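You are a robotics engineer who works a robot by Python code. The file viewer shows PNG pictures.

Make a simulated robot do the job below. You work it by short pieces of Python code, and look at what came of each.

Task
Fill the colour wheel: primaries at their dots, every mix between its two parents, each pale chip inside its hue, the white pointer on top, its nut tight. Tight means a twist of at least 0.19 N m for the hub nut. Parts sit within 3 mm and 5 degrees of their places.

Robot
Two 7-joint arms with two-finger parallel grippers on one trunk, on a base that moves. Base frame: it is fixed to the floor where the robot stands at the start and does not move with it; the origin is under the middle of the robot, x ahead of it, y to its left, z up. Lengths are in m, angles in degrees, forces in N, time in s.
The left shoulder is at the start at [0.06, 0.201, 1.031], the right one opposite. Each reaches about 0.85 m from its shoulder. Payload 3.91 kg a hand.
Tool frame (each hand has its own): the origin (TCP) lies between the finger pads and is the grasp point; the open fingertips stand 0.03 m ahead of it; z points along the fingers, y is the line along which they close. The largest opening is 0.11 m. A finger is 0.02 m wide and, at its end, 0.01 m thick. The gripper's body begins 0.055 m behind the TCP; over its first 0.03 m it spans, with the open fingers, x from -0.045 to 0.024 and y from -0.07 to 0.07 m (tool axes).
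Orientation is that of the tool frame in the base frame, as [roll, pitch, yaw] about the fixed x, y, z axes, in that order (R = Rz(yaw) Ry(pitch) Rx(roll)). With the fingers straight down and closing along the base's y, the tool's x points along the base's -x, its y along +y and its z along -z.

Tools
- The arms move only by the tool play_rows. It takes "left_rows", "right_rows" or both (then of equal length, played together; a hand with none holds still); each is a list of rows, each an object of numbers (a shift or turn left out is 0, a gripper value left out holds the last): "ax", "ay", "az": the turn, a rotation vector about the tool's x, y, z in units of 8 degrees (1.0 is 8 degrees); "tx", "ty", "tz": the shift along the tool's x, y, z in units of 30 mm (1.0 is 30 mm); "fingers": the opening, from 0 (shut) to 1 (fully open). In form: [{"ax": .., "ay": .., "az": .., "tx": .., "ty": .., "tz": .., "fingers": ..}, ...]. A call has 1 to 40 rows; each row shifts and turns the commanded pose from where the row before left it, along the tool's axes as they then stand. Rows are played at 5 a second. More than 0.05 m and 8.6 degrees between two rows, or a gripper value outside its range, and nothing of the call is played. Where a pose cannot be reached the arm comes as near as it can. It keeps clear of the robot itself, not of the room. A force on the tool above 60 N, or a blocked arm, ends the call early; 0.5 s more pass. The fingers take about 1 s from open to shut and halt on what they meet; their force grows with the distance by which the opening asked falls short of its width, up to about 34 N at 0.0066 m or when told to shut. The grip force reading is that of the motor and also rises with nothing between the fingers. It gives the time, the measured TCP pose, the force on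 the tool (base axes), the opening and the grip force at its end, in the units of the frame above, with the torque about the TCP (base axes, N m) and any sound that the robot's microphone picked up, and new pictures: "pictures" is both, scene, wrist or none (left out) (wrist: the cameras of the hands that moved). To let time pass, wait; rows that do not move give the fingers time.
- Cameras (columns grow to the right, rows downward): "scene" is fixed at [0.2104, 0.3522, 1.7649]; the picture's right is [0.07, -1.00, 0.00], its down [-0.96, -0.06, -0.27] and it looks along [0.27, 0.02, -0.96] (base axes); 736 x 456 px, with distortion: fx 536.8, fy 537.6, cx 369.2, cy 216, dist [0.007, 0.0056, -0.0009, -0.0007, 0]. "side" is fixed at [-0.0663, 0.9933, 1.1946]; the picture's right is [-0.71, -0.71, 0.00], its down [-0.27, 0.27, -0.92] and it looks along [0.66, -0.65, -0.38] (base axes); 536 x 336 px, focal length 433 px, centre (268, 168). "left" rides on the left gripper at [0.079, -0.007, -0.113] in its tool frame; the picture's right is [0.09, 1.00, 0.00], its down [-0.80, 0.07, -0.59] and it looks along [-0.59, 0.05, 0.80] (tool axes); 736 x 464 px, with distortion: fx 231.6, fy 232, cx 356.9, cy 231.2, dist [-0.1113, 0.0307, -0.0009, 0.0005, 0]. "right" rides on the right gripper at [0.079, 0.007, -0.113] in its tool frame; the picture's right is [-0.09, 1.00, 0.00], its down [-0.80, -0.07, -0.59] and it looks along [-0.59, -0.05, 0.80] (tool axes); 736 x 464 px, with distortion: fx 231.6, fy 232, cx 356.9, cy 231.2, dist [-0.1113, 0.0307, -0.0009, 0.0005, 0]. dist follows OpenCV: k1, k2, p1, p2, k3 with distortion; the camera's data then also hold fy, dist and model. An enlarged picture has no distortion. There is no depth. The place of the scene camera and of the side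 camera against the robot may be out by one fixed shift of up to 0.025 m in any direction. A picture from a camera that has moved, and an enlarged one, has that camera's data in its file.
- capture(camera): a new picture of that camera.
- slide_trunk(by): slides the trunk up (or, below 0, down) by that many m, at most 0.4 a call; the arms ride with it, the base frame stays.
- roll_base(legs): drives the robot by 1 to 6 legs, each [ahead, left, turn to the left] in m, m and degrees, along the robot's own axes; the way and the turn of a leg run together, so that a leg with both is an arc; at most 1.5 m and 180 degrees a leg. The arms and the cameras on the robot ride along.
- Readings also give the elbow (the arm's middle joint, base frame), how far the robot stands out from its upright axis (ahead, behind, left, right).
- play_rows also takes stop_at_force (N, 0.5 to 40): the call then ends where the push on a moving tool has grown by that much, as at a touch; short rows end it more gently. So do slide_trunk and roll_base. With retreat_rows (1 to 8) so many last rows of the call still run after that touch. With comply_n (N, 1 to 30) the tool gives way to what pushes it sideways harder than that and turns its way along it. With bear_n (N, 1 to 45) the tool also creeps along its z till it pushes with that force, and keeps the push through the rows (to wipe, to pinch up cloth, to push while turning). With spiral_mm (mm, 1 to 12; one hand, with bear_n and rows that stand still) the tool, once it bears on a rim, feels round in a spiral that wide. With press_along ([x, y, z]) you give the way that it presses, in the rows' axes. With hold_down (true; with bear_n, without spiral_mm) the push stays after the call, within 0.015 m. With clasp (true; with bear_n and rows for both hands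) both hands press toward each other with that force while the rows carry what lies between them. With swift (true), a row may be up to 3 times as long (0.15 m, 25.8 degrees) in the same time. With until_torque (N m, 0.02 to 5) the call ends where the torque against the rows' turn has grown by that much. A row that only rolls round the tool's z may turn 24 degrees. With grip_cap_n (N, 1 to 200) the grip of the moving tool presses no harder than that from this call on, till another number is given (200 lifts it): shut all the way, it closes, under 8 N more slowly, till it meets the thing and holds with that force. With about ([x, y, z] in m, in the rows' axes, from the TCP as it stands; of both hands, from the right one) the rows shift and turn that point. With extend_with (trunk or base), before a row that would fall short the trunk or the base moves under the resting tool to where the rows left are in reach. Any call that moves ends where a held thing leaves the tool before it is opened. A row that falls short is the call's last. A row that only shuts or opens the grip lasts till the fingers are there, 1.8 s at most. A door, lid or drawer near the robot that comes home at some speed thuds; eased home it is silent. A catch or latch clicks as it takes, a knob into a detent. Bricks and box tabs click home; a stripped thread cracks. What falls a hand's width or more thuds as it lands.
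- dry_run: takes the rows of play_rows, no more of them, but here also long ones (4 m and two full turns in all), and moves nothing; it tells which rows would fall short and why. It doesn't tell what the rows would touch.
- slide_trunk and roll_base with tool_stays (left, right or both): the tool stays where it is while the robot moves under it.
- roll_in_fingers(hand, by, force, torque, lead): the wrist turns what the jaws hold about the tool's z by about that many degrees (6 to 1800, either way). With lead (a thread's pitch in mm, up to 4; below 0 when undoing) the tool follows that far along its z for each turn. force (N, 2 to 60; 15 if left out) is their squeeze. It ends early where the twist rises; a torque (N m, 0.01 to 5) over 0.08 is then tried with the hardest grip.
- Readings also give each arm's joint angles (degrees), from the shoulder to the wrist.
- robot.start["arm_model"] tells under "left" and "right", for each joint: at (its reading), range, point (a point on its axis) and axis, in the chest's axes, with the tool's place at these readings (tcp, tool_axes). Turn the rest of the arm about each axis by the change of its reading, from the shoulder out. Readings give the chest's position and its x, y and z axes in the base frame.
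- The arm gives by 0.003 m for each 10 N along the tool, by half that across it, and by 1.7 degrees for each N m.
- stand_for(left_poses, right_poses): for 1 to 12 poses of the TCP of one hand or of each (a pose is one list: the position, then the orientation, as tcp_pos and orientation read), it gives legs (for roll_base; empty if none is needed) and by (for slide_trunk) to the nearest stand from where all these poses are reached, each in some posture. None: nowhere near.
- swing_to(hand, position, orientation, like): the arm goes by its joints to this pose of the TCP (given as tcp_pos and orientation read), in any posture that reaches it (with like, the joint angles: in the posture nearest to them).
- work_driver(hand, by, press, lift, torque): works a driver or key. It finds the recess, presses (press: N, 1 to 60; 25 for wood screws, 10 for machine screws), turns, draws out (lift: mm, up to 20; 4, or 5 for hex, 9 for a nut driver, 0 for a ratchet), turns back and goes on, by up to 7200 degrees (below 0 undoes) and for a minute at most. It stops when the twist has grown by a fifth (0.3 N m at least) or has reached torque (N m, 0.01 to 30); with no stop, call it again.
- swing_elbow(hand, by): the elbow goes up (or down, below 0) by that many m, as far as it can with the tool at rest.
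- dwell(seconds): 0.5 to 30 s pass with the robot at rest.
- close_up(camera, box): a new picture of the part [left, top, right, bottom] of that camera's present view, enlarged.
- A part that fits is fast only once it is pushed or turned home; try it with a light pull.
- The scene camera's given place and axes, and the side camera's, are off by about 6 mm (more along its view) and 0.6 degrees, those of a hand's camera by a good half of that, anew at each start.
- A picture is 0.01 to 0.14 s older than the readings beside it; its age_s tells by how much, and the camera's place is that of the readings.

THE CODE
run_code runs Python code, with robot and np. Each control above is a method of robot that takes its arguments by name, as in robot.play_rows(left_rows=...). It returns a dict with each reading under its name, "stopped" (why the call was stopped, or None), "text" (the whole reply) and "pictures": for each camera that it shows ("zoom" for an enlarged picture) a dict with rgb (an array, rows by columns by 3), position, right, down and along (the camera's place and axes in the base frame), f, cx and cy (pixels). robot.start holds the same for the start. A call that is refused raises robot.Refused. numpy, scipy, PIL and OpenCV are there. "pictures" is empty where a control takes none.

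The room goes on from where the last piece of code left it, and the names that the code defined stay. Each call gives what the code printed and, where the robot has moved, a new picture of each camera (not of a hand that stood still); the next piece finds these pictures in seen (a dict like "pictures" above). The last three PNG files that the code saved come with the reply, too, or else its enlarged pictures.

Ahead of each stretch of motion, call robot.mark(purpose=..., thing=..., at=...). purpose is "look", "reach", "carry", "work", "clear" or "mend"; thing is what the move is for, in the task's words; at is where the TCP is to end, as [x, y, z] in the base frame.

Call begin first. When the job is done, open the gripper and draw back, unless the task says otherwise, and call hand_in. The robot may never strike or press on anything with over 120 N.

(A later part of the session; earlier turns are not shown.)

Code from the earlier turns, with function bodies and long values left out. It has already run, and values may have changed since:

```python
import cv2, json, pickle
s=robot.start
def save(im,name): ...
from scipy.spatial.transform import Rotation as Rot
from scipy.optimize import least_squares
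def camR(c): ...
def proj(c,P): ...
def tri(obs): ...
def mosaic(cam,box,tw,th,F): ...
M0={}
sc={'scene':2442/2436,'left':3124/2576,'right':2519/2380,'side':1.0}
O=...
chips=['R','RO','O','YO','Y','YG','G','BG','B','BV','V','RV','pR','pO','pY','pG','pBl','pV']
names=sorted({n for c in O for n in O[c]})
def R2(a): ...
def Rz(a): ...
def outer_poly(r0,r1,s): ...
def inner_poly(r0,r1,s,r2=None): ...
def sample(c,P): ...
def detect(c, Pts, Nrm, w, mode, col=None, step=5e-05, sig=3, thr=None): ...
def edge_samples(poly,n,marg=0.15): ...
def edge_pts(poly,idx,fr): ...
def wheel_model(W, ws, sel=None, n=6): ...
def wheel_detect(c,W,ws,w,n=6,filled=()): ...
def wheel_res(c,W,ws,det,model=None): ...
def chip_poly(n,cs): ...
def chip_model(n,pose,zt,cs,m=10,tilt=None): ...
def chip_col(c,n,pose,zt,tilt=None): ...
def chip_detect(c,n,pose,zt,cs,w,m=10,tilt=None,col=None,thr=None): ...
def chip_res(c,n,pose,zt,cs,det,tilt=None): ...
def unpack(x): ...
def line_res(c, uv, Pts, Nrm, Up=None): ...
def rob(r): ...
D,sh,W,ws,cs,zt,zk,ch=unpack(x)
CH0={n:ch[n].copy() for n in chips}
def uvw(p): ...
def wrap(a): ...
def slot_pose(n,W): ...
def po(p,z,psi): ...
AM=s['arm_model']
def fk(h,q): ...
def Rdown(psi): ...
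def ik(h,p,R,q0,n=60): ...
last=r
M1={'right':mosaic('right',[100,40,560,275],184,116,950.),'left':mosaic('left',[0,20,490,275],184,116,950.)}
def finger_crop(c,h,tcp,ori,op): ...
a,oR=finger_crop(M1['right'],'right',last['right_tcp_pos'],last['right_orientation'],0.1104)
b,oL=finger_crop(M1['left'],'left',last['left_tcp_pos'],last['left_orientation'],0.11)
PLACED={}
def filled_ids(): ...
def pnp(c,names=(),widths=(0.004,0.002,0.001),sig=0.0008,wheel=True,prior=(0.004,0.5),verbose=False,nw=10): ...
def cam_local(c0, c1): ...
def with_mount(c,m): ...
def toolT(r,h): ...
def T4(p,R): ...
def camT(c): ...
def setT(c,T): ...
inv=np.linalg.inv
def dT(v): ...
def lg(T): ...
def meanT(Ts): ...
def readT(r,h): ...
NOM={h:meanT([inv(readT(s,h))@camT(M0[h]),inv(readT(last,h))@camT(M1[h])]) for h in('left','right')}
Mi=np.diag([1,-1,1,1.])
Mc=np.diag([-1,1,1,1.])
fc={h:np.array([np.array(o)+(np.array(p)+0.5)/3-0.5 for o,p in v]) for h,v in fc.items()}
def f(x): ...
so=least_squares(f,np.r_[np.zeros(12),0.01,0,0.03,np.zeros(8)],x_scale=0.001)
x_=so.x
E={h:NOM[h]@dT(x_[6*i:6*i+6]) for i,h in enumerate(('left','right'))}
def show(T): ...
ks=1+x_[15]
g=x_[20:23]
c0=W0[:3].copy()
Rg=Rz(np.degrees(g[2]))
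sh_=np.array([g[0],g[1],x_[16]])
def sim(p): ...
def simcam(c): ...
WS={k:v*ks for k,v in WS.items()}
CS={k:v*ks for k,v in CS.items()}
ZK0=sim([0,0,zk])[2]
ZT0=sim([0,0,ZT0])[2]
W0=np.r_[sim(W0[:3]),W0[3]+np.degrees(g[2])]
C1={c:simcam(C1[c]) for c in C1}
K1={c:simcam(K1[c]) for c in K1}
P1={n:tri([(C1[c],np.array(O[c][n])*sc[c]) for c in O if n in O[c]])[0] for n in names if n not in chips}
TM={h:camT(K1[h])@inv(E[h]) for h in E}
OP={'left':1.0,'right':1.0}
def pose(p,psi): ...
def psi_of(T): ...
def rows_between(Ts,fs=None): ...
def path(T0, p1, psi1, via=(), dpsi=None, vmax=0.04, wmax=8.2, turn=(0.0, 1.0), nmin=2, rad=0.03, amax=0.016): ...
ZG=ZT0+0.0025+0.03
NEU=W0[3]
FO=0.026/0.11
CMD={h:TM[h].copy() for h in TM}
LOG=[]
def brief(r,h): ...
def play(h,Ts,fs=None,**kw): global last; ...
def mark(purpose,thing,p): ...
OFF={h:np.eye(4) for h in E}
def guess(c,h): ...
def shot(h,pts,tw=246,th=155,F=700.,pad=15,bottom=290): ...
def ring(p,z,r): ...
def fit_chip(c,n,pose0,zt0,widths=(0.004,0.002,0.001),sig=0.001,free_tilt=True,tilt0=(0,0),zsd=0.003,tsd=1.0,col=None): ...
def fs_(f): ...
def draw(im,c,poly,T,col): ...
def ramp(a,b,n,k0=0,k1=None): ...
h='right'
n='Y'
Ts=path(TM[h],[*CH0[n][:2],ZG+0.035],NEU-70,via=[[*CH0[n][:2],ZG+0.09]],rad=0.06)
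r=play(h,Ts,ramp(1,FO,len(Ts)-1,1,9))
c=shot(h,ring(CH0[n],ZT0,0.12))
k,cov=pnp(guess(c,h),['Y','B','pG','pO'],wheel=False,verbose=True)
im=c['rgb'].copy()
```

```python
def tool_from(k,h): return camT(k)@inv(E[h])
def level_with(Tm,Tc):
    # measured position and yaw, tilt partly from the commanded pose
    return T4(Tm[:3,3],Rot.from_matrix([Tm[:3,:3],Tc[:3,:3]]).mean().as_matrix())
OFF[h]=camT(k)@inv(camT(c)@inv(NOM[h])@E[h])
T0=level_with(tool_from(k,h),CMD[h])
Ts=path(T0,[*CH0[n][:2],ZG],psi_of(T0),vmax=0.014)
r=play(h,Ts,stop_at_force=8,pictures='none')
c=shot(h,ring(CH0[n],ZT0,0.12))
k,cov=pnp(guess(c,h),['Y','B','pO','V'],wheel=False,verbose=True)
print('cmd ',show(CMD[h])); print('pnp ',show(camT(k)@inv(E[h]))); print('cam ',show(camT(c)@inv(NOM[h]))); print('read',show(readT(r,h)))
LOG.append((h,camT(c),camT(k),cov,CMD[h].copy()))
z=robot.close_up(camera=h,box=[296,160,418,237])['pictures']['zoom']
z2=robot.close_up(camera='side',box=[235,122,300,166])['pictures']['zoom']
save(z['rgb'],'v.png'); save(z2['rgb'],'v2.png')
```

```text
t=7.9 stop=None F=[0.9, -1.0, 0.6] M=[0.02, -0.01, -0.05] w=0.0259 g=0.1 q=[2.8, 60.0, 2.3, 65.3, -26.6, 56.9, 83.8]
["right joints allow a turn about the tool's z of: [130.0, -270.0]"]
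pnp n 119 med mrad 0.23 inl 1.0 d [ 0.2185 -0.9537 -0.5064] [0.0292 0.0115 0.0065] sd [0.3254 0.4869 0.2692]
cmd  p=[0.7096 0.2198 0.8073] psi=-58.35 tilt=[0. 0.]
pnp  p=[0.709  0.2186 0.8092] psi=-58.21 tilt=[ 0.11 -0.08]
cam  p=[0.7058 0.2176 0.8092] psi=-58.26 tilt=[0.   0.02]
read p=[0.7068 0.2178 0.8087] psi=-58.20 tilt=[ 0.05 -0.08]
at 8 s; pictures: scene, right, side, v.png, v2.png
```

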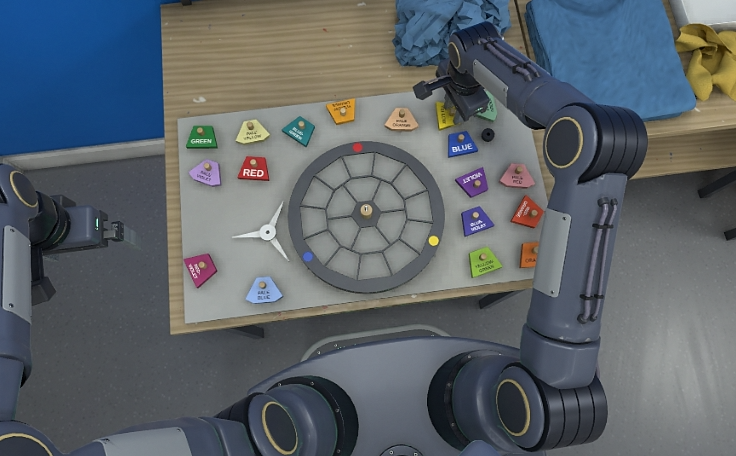

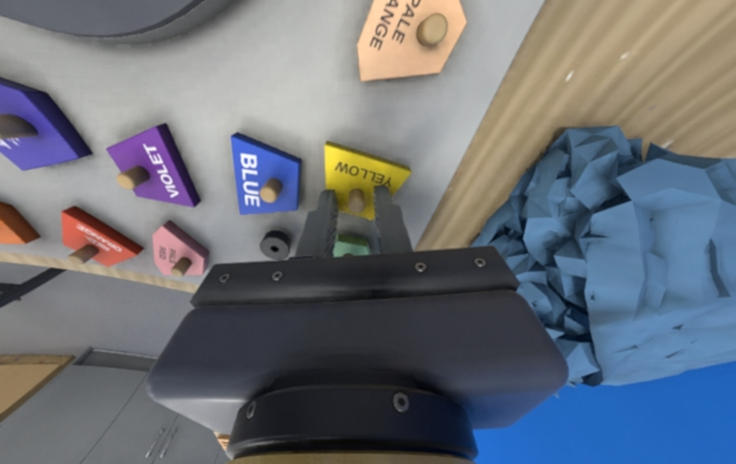

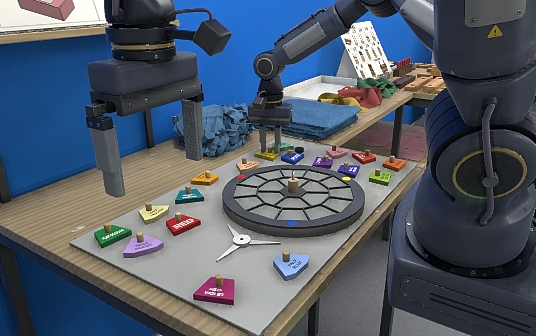

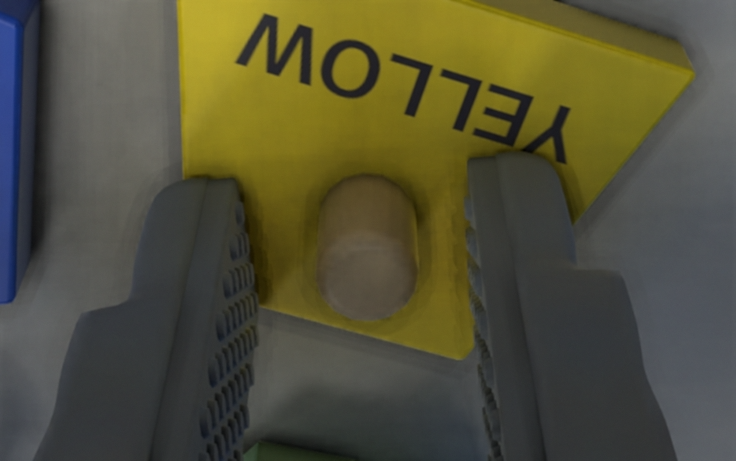

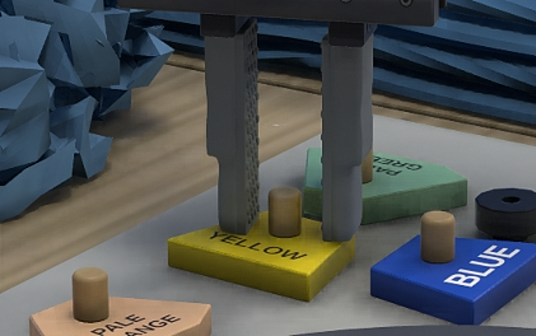

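```python
LONG=dict(R='red',RO='red-orange',O='orange',YO='yellow-orange',Y='yellow',YG='yellow-green',G='green',BG='blue-green',B='blue',BV='blue-violet',V='violet',RV='red-violet',pR='pale red',pO='pale orange',pY='pale yellow',pG='pale green',pBl='pale blue',pV='pale violet')
ZS=W0[2]-WS['dep']+CS['th']   # top of a seated chip
def chipT(p,z): return T4([p[0],p[1],z],Rz(p[2]))
def tool_from(k,h): return camT(k)@inv(E[h])
OFF[h]=camT(k)@inv(camT(c)@inv(NOM[h])@E[h])
Tg=CMD[h].copy()
r=play(h,[Tg,Tg],[0.0],pictures='none')
c=shot(h,ring(CH0[n],ZT0,0.05),tw=184,th=116,F=900.)
k=guess(c,h); f=fit_chip(k,n,CH0[n],ZT0); print(fs_(f)); print(show(tool_from(k,h)))
G_=inv(tool_from(k,h))@f['T']; print('in hand',G_[:3,3]*1000)
def carry_plan(h,n,T0,G_,hover=0.014):
    sp=slot_pose(n,W0); Tc=T0@G_; yaw=np.degrees(np.arctan2(Tc[1,0],Tc[0,0]))
    d=wrap(sp[2]-yaw); psi1=psi_of(T0)+d
    p1=np.array([sp[0],sp[1],ZS+hover])-Rdown(psi1)@G_[:3,3]
    a,b=T0[:2,3],p1[:2]; t=np.clip((W0[:2]-a)@(b-a)/((b-a)@(b-a)),0,1); dist=np.linalg.norm(a+t*(b-a)-W0[:2])
    zc=ZS+G_[2,3]+(0.064 if dist<0.06 else 0.042)
    return path(T0,p1,psi1,via=[[*a,zc],[*b,zc]],dpsi=d,turn=(0.12,0.9),rad=0.025)
Ts=carry_plan(h,n,CMD[h],G_); print(len(Ts),show(Ts[-1]))
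mark('carry',LONG[n]+' chip',Ts[-1][:3,3]-[0,0,0.014])
r=play(h,Ts,pictures='none')
c=shot(h,ring(W0,W0[2],0.13))
OFF[h]=np.eye(4)
k,cov=pnp(guess(c,h),verbose=True)
print('cmd ',show(CMD[h])); print('pnp ',show(camT(k)@inv(E[h]))); print('cam ',show(camT(c)@inv(NOM[h]))); print('read',show(readT(r,h)))
LOG.append((h,camT(c),camT(k),cov,CMD[h].copy()))
Tc=tool_from(k,h)@G_
f=fit_chip(k,n,[Tc[0,3],Tc[1,3],np.degrees(np.arctan2(Tc[1,0],Tc[0,0]))],Tc[2,3]); print(fs_(f)); print('slot',slot_pose(n,W0),ZS)
print('in hand',(inv(tool_from(k,h))@f['T'])[:3,3]*1000)
def overlay(c,k,n,f):
    im=c['rgb'].copy(); draw(im,k,chip_poly(n,CS),f['T'],(255,0,255))
    for j in range(12): draw(im,k,outer_poly(WS['o0'],WS['o1'],WS['s']),T4(W0[:3],Rz(W0[3]+30*j)),(0,255,255))
    for u in f['det']['uv']: cv2.circle(im,tuple(np.round(u).astype(int)),1,(255,0,0),-1)
    return im
save(overlay(c,k,n,f),'v.png')
```

```text
t=8.7 stop=None F=[-0.1, -0.1, 2.9] M=[-0.02, 0.01, 0.0] w=0.0106 g=34.0 q=[2.7, 60.1, 2.2, 65.3, -26.5, 57.0, 84.3]
["right joints allow a turn about the tool's z of: [130.0, -270.0]"]
pose=[ 0.7101  0.2192 98.2036] z=0.7750 tilt=[-0.11 -0.02] n=77 inl=0.99 med=0.07 sd=[0.09 0.14 0.35]
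p=[0.7107 0.2187 0.8091] psi=-58.79 tilt=[ 0.09 -0.06]
in hand [ 0.74   -0.351  34.0553]
25 p=[0.4501 0.2888 0.8429] psi=94.55 tilt=[0. 0.]
t=14.1 stop=None F=[-0.2, -0.3, -0.1] M=[0.03, 0.01, -0.01] w=0.0106 g=33.9 q=[5.2, 42.6, 30.7, 119.2, -58.1, 47.9, -12.6]
["right joints allow a turn about the tool's z of: [290.0, -170.0]"]
pnp n 254 med mrad 0.24 inl 0.99 d [ 2.1577 -2.588   0.5023] [-0.0258 -0.0103  0.0563] sd [0.2723 0.3887 0.2921]
cmd  p=[0.4501 0.2888 0.8429] psi=94.55 tilt=[0. 0.]
pnp  p=[0.45   0.2856 0.8433] psi=94.30 tilt=[-0.04 -0.07]
cam  p=[0.4479 0.2882 0.8428] psi=94.24 tilt=[-0.05 -0.04]
read p=[0.4479 0.2893 0.8434] psi=94.30 tilt=[0. 0.]
pose=[   0.4503    0.2845 -108.7449] z=0.8094 tilt=[-0.03 -0.01] n=77 inl=0.99 med=0.07 sd=[0.09 0.14 0.35]
slot [   0.4505    0.2881 -108.461 ] 0.7948362590673776
in hand [ 1.0517 -0.283  33.8799]
at 14 s; pictures: scene, right, side, v.png
```

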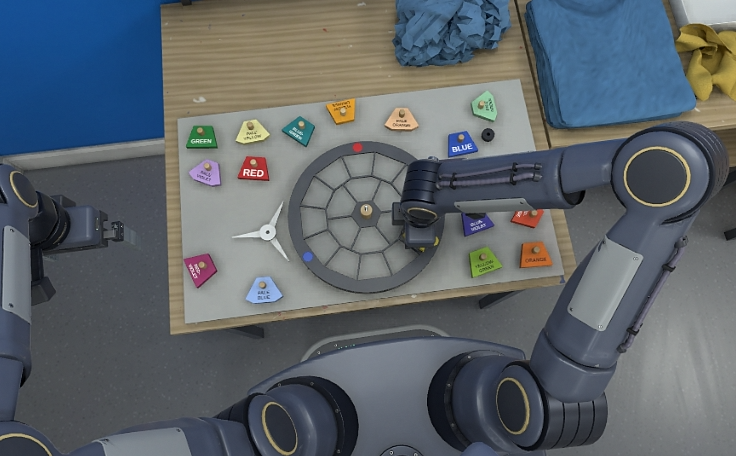

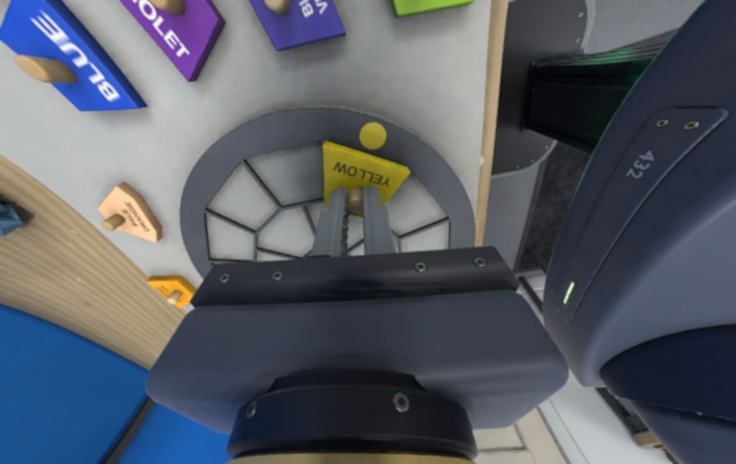

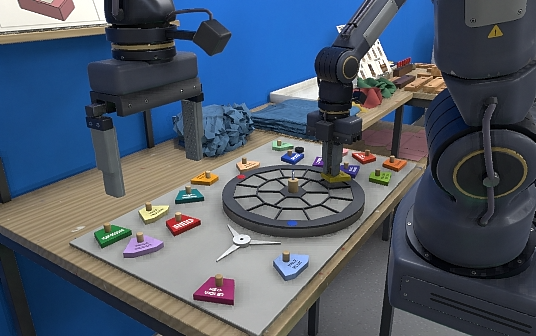

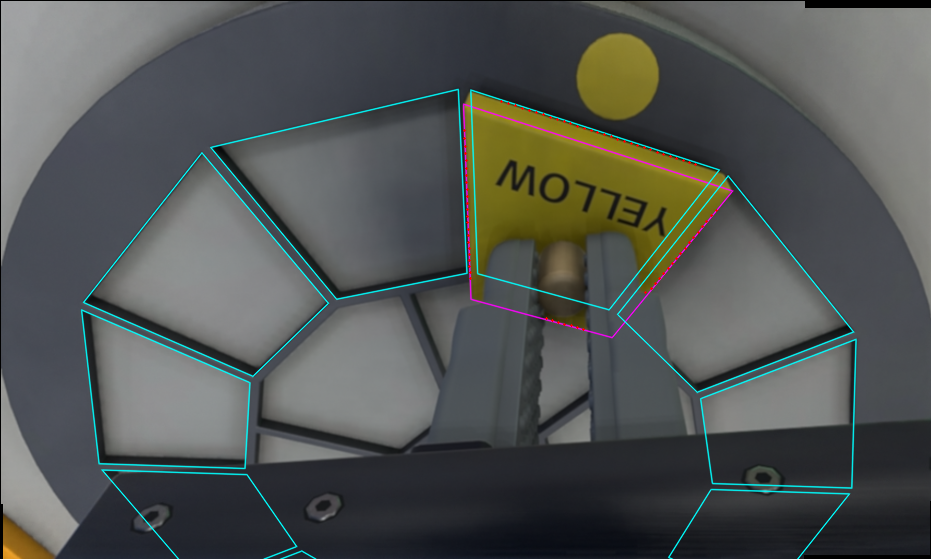

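```python
def yaw_of(T): return np.degrees(np.arctan2(T[1,0],T[0,0]))
def look_held(h,n,G_,names=(),verbose=True):
    c=shot(h,ring(W0,W0[2],0.13))
    k,cov=pnp(guess(c,h),names,verbose=False)
    OFF[h]=camT(k)@inv(camT(c)@inv(NOM[h])@E[h]); LOG.append((h,camT(c),camT(k),cov,CMD[h].copy()))
    Tt=tool_from(k,h); Tc=Tt@G_
    f=fit_chip(k,n,[Tc[0,3],Tc[1,3],yaw_of(Tc)],Tc[2,3],widths=(0.002,0.001))
    sp=slot_pose(n,W0); e=np.r_[(f['pose'][:2]-sp[:2])*1000,(f['z']-ZS)*1000,wrap(f['pose'][2]-sp[2])]
    if verbose: print('  err xyz mm, yaw',e.round(2),'tilt',np.degrees(f['tilt']).round(2),'n',f['n'],round(f['inl'],2),'pnp sd',(np.sqrt(np.diag(cov))[:3]*1000).round(2),'given',show(camT(c)@inv(NOM[h])))
    return c,k,f,Tt,e
def shifted(Tt,dxyz,dyaw=0.0,about=None):
    about=Tt[:3,3] if about is None else np.array(about)
    return T4(about+Rz(dyaw)@(Tt[:3,3]-about)+np.array(dxyz),Rz(dyaw)@Tt[:3,:3])
Tt=tool_from(k,h); OFF[h]=camT(k)@inv(camT(c)@inv(NOM[h])@E[h]); G_=inv(Tt)@f['T']
sp=slot_pose(n,W0); e=np.r_[(f['pose'][:2]-sp[:2])*1000,(f['z']-ZS)*1000,wrap(f['pose'][2]-sp[2])]; print(e)
dz=0.0060-e[2]/1000
Ts=[Tt]+[shifted(Tt,[-e[0]/1000*a,-e[1]/1000*a,dz*b],-e[3]*a) for a,b in((0.6,0.3),(1,0.7),(1,1))]
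r=play(h,Ts,stop_at_force=6,pictures='none')
c,k,f,Tt,e=look_held(h,n,G_)
save(overlay(c,k,n,f),'v.png')
```

```text
[-0.1901 -3.5454 14.5982 -0.2839]
t=15.1 stop=None F=[0.2, 0.0, 0.5] M=[-0.01, 0.03, -0.01] w=0.0106 g=34.3 q=[4.5, 44.1, 29.9, 118.9, -59.3, 47.2, -11.9]
["right joints allow a turn about the tool's z of: [290.0, -170.0]"]
  err xyz mm, yaw [-0.29 -0.37  7.24  0.22] tilt [-0.12 -0.08] n 77 0.99 pnp sd [0.25 0.36 0.27] given p=[0.449  0.2919 0.837 ] psi=94.78 tilt=[-0.12 -0.02]
at 15 s; pictures: scene, right, side, v.png
```

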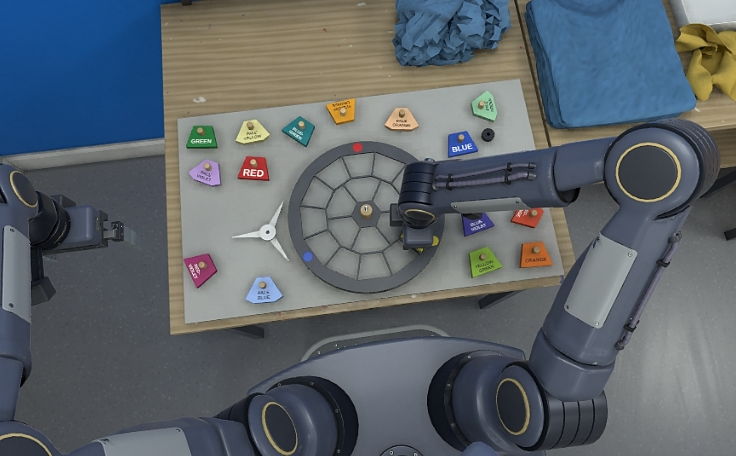

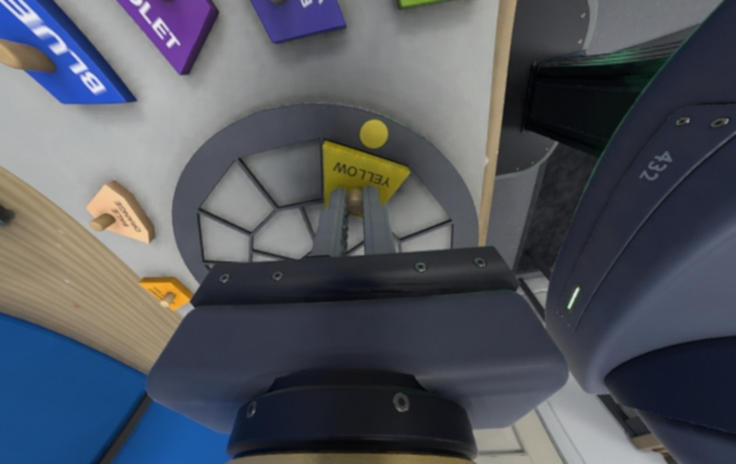

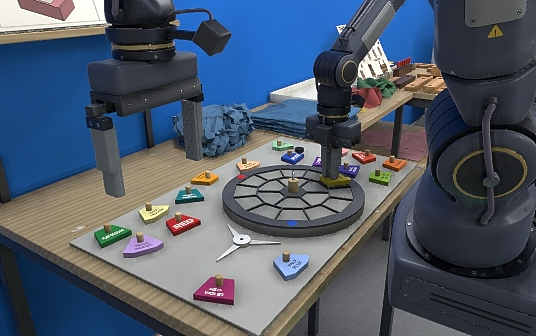

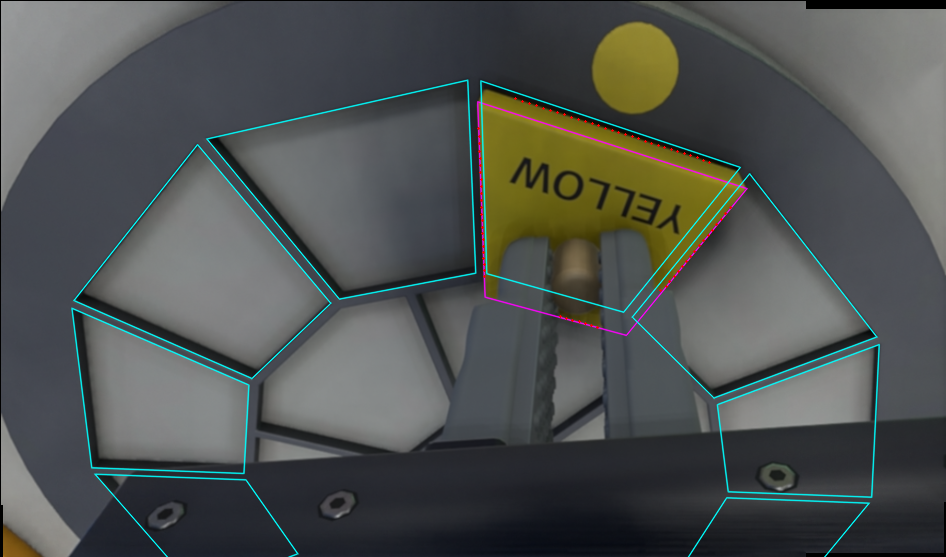

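```python
def seat_rows(Tt,e,extra=0.0012,n=4):
    dz=-e[2]/1000-extra
    return [Tt]+[shifted(Tt,[-e[0]/1000*a,-e[1]/1000*a,dz*b],-e[3]*a) for a,b in zip(np.minimum(1,np.arange(1,n+1)/1.),np.arange(1,n+1)/n)]
r=play(h,seat_rows(Tt,e),stop_at_force=6,pictures='none')
c,k,f,Tt,e=look_held(h,n,G_)
z=robot.close_up(camera=h,box=[296,120,448,216])['pictures']['zoom']
z2=robot.close_up(camera='side',box=[305,150,375,194])['pictures']['zoom']
save(z['rgb'],'v.png'); save(z2['rgb'],'v2.png')
```

```text
t=16.7 stop=stopped in row 4 (right hand): the force on the tool changed by as much as was asked; the commanded pose now lies on the row's line, as far along as the tool got F=[-2.2, -1.5, 1.9] M=[-0.04, -0.02, -0.02] w=0.0106 g=34.2 q=[4.1, 45.1, 29.0, 118.7, -60.3, 46.5, -11.2]
["right joints allow a turn about the tool's z of: [290.0, -170.0]", "stopped in row 4 (right hand): the force on the tool changed by as much as was asked; the commanded pose now lies on the row's line, as far along as the tool got"]
  err xyz mm, yaw [0.16 0.32 0.12 0.05] tilt [-0.25  0.29] n 77 0.82 pnp sd [0.24 0.4  0.3 ] given p=[0.4471 0.2916 0.8293] psi=94.73 tilt=[-0.25 -0.15]
at 17 s; pictures: scene, right, side, v.png, v2.png
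```

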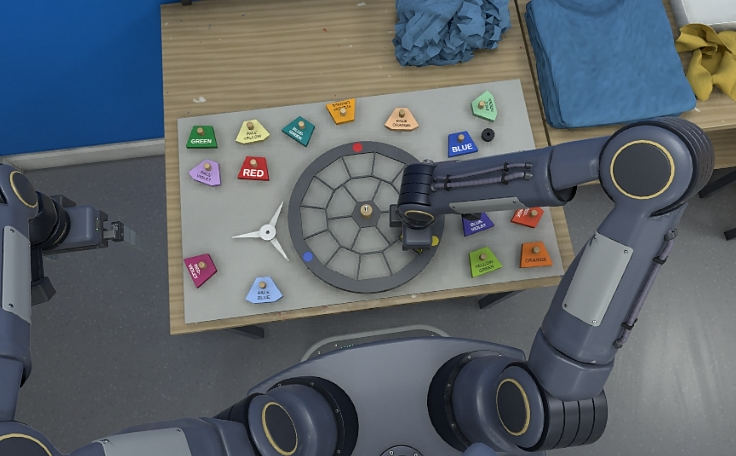

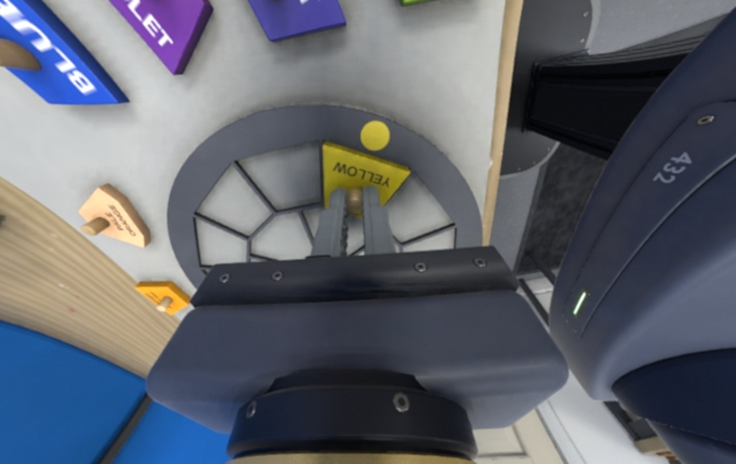

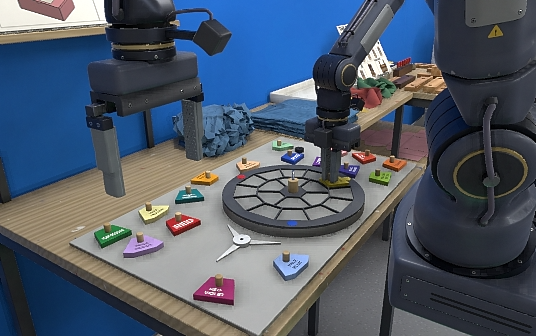

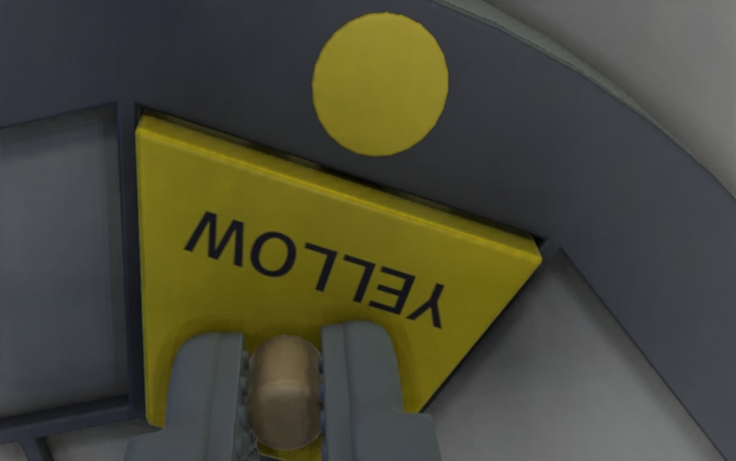

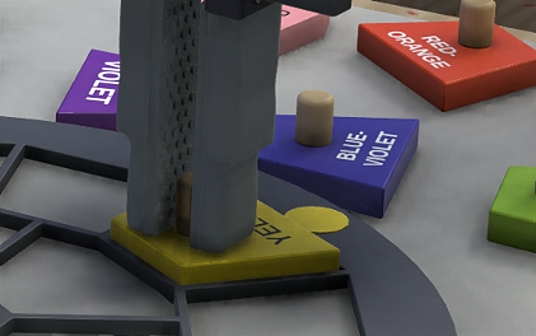

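```python
def off_feat(T):
    p=T[:3,3]; a=np.radians(psi_of(T)); d=(p[:2]-W0[:2])/0.2; c_,s_=np.cos(a),np.sin(a)
    A=np.zeros((3,11)); A[:,:3]=np.eye(3); A[:2,3:5]=[[c_,-s_],[s_,c_]]
    for i in range(3): A[i,5+2*i:7+2*i]=d
    return A
def off_pred(h,T):
    L=[l for l in LOG if l[0]==h]
    if not L: return np.zeros(3)
    A=np.vstack([off_feat(l[2]@inv(E[h])) for l in L]); b=np.concatenate([(l[2]@inv(E[h]))[:3,3]-(l[1]@inv(NOM[h]))[:3,3] for l in L])
    pr=np.array([3,3,3,2,2]+[1]*6)*1e-3
    x=np.linalg.solve(A.T@A/0.0008**2+np.diag(1/pr**2),A.T@b/0.0008**2)
    return off_feat(T)@x
def guess(c,h):
    T=camT(c)@inv(NOM[h]); T[:3,3]+=off_pred(h,T); return setT(c,T@E[h])
def comp(h,T0,p1,psi1): return np.array(p1)-off_pred(h,pose(p1,psi1))+off_pred(h,T0)
def brief(r,h):
    st=r['stopped']; st=st if st is None or 'force on the tool changed' not in st else 'touch '+st[8:17]
    print(f"  t={r['clock']} stop={st} F={r[h+'_contact_force']} w={r[h+'_gripper_width']} g={r[h+'_grip_force']} q={np.round(r[h+'_joint angles']).astype(int).tolist()}")
    extra=[l for l in r['text'].split('\n') if not any(l.startswith(k) for k in('clock','left_','right_','trunk','robot x','stands','chest','at ','left joints','right joints','stopped in row'))]
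    if extra: print(extra)
def seg_dist(a,b,p):
    t=np.clip((p-a)@(b-a)/((b-a)@(b-a)+1e-12),0,1); return np.linalg.norm(a+t*(b-a)-p)
ONMAT=set(chips)-{'Y'}
def release(h,n,Tt,f):
    PLACED[n]=f['pose'].copy(); ONMAT.discard(n)
    T0=pose(Tt[:3,3],psi_of(Tt))
    Ts=[T0,T0]+[shifted(T0,[0,0,z]) for z in(0.009,0.022)]
    mark('clear',LONG[n]+' chip',Ts[-1][:3,3])
    r=play(h,Ts,[FO]*3,pictures='none'); CMD[h]=shifted(Tt,[0,0,0.022])
def check(h,Ts):
    t=robot.dry_run(**{h+'_rows':rows_between(Ts)})['text']
    if not t.startswith('every row is in reach'): raise RuntimeError(t)
def reach(h,n,psi,hover=0.0,fs=None):
    T0=CMD[h]; psi=NEU+psi; p1=comp(h,T0,[*CH0[n][:2],ZG+hover],psi)
    a,b=T0[:2,3],p1[:2]
    zc=0.878 if seg_dist(a,b,W0[:2])<0.05 else 0.856
    via=[[*b,max(zc,p1[2]+0.02)]]
    if T0[2,3]<zc-0.012: via=[[*a,zc]]+via
    Ts=path(T0,p1,psi,via=via,dpsi=psi-psi_of(T0),turn=(0,0.85),rad=0.025)
    check(h,Ts); mark('reach',LONG[n]+' chip',[*CH0[n][:2],ZG])
    r=play(h,Ts,ramp(OP[h],FO,len(Ts)-1,0,max(1,len(Ts)-5)),pictures='none')
    if r['stopped']: raise RuntimeError(r['stopped'])
    CMD[h]=pose([*CH0[n][:2],ZG+hover],psi)
def look_pick(h,n):
    c=shot(h,ring(CH0[n],ZT0,0.11)); k0=guess(c,h)
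    ns=[m for m in ONMAT if np.linalg.norm(CH0[m][:2]-CH0[n][:2])<0.14]
    k,cov=pnp(k0,ns,wheel=np.linalg.norm(CH0[n][:2]-W0[:2])<0.22,prior=(0.002,0.15))
    f=fit_chip(k,n,CH0[n],ZT0,widths=(0.002,0.001),free_tilt=False,zsd=0.0005)
    LOG.append((h,camT(c),camT(k),cov,CMD[h].copy())); Tt=tool_from(k,h)
    e=Tt[:3,:3].T@(np.r_[f['pose'][:2],f['z']+ZG-ZT0]-Tt[:3,3])
    print('  knob off in tool mm',(e*1000).round(1),'chip moved',((f['pose']-CH0[n])*[1000,1000,1]).round(1),'n',f['n'],round(f['inl'],2))
    if f['inl']<0.7 or f['n']<35: raise RuntimeError('poor chip fit')
    return c,k,f,Tt,e
def grip(h,n,Tt,e,f):
    if np.linalg.norm(e[:2])>0.006: raise RuntimeError('far off')
    if abs(e[1])>0.0012 or abs(e[0])>0.003 or e[2]>0.003:
        m=max(1,int(np.ceil(abs(e[2])/0.012))); T1=Tt@T4(e,np.eye(3))
        Ts=[Tt]+[Tt@T4(e*[1,1,(i+1)/m],np.eye(3)) for i in range(m)]+[T1]; fs=[FO]*m+[0.0]
    else: Ts=[Tt,Tt]; fs=[0.0]
    r=play(h,Ts,fs,pictures='none')
    if not 0.009<r[h+'_gripper_width']<0.0125: raise RuntimeError('grip width')
    c=shot(h,ring(CH0[n],ZT0,0.042),tw=184,th=116,F=900.,pad=8)
    k=setT(c,CMD[h]@E[h]); f2=fit_chip(k,n,f['pose'],f['z'],widths=(0.003,0.0015,0.001))
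    G_=inv(CMD[h])@f2['T']
    # the chip still lies on the mat: take the tool's place from the chip's
    CMD[h]=T4(CMD[h][:3,3]+[0,0,ZT0-f2['z']],CMD[h][:3,:3])
    print('  in hand',(G_[:3,3]*1000).round(2),'turn at grip',round(wrap(f2['pose'][2]-f['pose'][2]),2),'tilt',np.degrees(f2['tilt']).round(2),f2['n'],round(f2['inl'],2))
    return G_
def carry(h,n,G_,hover=0.0075):
    T0=CMD[h]; sp=slot_pose(n,W0); Tc=T0@G_
    d=wrap(sp[2]-yaw_of(Tc)); psi1=psi_of(T0)+d
    pt=np.array([sp[0],sp[1],ZS+hover])-Rdown(psi1)@G_[:3,3]; p1=comp(h,T0,pt,psi1)
    a,b=T0[:2,3],p1[:2]
    zc=ZS+G_[2,3]+(0.066 if seg_dist(a,b,W0[:2])<0.055 else 0.044)
    Ts=path(T0,p1,psi1,via=[[*a,zc],[*b,zc]],dpsi=d,turn=(0.12,0.85),rad=0.02)
    check(h,Ts); mark('carry',LONG[n]+' chip',pt-[0,0,hover])
    r=play(h,Ts,pictures='none'); CMD[h]=pose(pt,psi1)
    if r['stopped']: raise RuntimeError(r['stopped'])
    return Ts
def look_held(h,n,G_,names=(),verbose=True):
    c=shot(h,ring(W0,W0[2],0.15))
    k,cov=pnp(guess(c,h),names,verbose=False,prior=(0.003,0.25))
    LOG.append((h,camT(c),camT(k),cov,CMD[h].copy()))
    Tt=tool_from(k,h); Tc=Tt@G_
    f=fit_chip(k,n,[Tc[0,3],Tc[1,3],yaw_of(Tc)],Tc[2,3],widths=(0.002,0.001),zsd=0.0007,tsd=0.5)
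    sp=slot_pose(n,W0); e=np.r_[(f['pose'][:2]-sp[:2])*1000,(f['z']-ZS)*1000,wrap(f['pose'][2]-sp[2])]
    if verbose: print('  err xyz mm, yaw',e.round(2),'tilt',np.degrees(f['tilt']).round(2),'n',f['n'],round(f['inl'],2),'pnp sd',(np.sqrt(np.diag(cov))[:3]*1000).round(2),'slip',((inv(Tt)@f['T'])[:3,3]*1000-G_[:3,3]*1000).round(1))
    return c,k,f,Tt,e
release(h,n,Tt,f)
n='B'; reach(h,n,45)
c,k,f,Tt,e=look_pick(h,n)
G_=grip(h,n,Tt,e,f)
Ts=carry(h,n,G_)
c,k,f,Tt,e=look_held(h,n,G_)
save(overlay(c,k,n,f),'v.png')
```

```text
t=18.2 stop=None F=[-0.2, 1.4, 0.2] w=0.0255 g=0.1 q=[5, 42, 31, 119, -56, 49, -14]
  t=20.4 stop=None F=[-0.3, 0.5, 6.8] w=0.0255 g=0.1 q=[17, 54, 23, 82, -48, 55, -15]
  knob off in tool mm [-0.5  2.4  1.8] chip moved [-0.  0.  0.] n 79 1.0
  t=21.5 stop=None F=[1.8, -0.4, 10.7] w=0.0107 g=33.8 q=[16, 54, 23, 82, -48, 55, -15]
  in hand [ 0.03 -0.31 33.92] turn at grip 0.16 tilt [-0.03 -0.18] 72 1.0
  t=24.7 stop=None F=[-0.5, -0.2, 4.0] w=0.0106 g=33.9 q=[-31, 56, 12, 100, -37, 45, 91]
  err xyz mm, yaw [-1.99 -0.02  4.62 -0.19] tilt [0.05 0.14] n 72 1.0 pnp sd [0.34 0.23 0.27] slip [-0. -0. -0.]
at 25 s; pictures: scene, right, side, v.png
```

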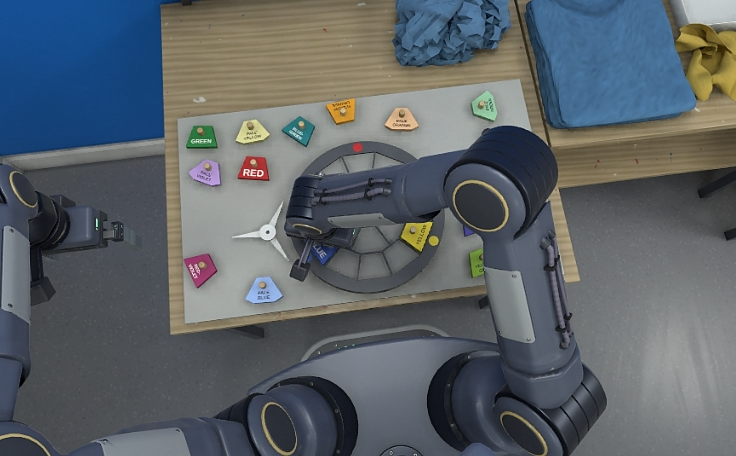

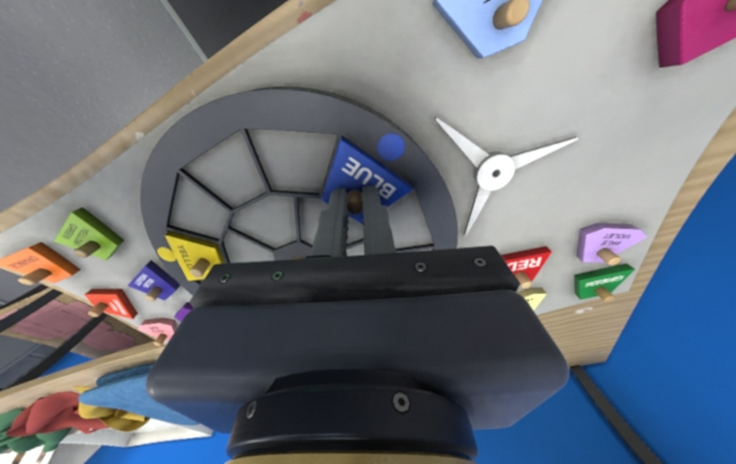

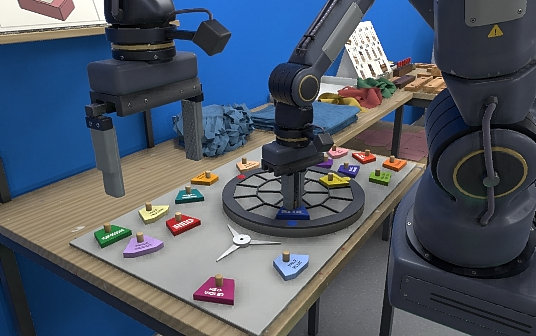

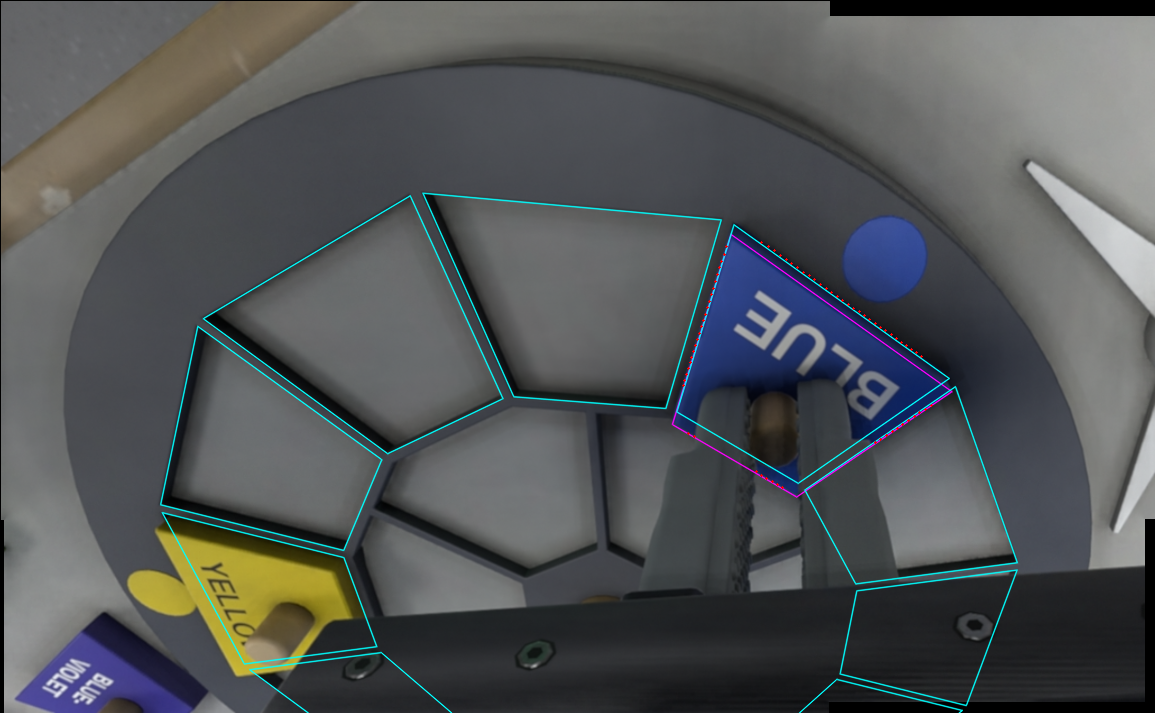

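```python
ZG=ZT0+0.0339+0.0025
Ts=[Tt,shifted(Tt,[0.0010,0,0.0016],0.1),shifted(Tt,[0.0020,0,0.0016],0.19)]+[shifted(Tt,[0.0020,0,z],0.19) for z in(-0.0005,-0.0026,-0.0046)]
r=play(h,Ts,stop_at_force=7,pictures='none')
c,k,f,Tt,e=look_held(h,n,G_)
z=robot.close_up(camera=h,box=[290,120,442,216])['pictures']['zoom']
z2=robot.close_up(camera='side',box=[258,186,328,230])['pictures']['zoom']
save(z['rgb'],'v.png'); save(z2['rgb'],'v2.png')
```

```text
t=26.0 stop=None F=[-0.5, -0.9, 5.7] w=0.0106 g=34.1 q=[-31, 56, 11, 100, -37, 44, 91]
  err xyz mm, yaw [-0.12 -0.25  0.46 -0.19] tilt [-0.01  0.04] n 44 1.0 pnp sd [0.32 0.22 0.25] slip [ 0.1  0.  -0.2]
at 26 s; pictures: scene, right, side, v.png, v2.png
```

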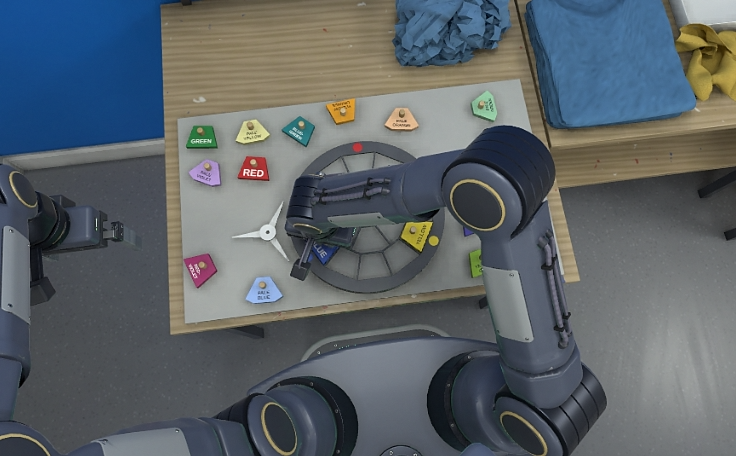

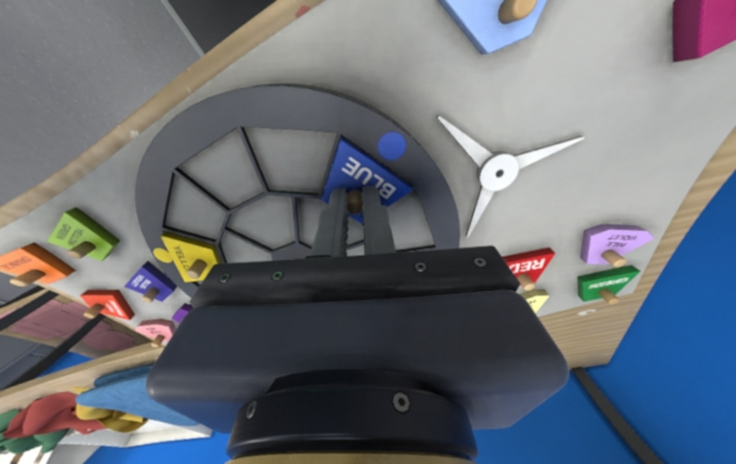

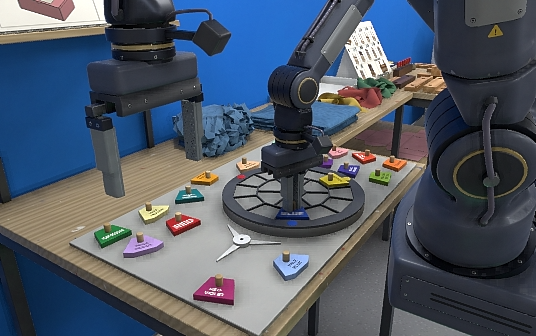

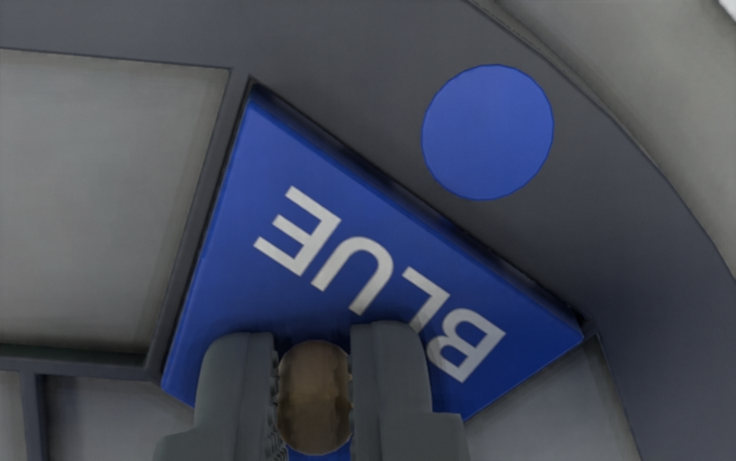

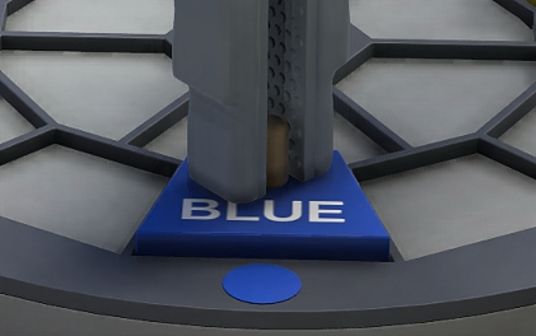

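```python
def release(h,n,Tt,f,up=0.022):
    PLACED[n]=f['pose'].copy(); ONMAT.discard(n)
    sq=max(0,last[h+'_contact_force'][2]-1)*0.0003
    T0=pose(Tt[:3,3],psi_of(Tt))
    Ts=[shifted(T0,[0,0,-sq]),T0]+[shifted(T0,[0,0,z]) for z in(up*0.4,up)]
    mark('clear',LONG[n]+' chip',Ts[-1][:3,3])
    r=play(h,Ts,[FO]*3,pictures='none'); CMD[h]=shifted(Tt,[0,0,up])
release(h,n,Tt,f)
reach('right','O',-55)
h='left'; n='R'
reach(h,n,72,hover=0.028)
c,k,f,Tt,e=look_pick(h,n)
print(show(Tt)); print(show(CMD[h]))
im=c['rgb'].copy(); draw(im,k,chip_poly(n,CS),f['T'],(255,0,255)); save(im,'v.png')
```

```text
t=27.6 stop=None F=[0.3, 0.7, -0.3] w=0.0255 g=0.1 q=[-30, 54, 14, 100, -37, 48, 91]
  t=30.7 stop=None F=[0.6, 0.3, 0.0] w=0.0255 g=0.0 q=[15, 24, -11, 131, -41, 21, 68]
  t=33.4 stop=None F=[-0.6, 0.0, -0.7] w=0.0262 g=0.1 q=[-6, 50, -9, 81, -17, 50, 83]
  knob off in tool mm [-3.   2.4 28.9] chip moved [ 0.  -0.1 -0.1] n 80 1.0
p=[0.5717 0.6051 0.8403] psi=83.41 tilt=[ 0.13 -0.01]
p=[0.5697 0.6085 0.8392] psi=83.54 tilt=[0. 0.]
at 33 s; pictures: scene, right, left, side, v.png
```

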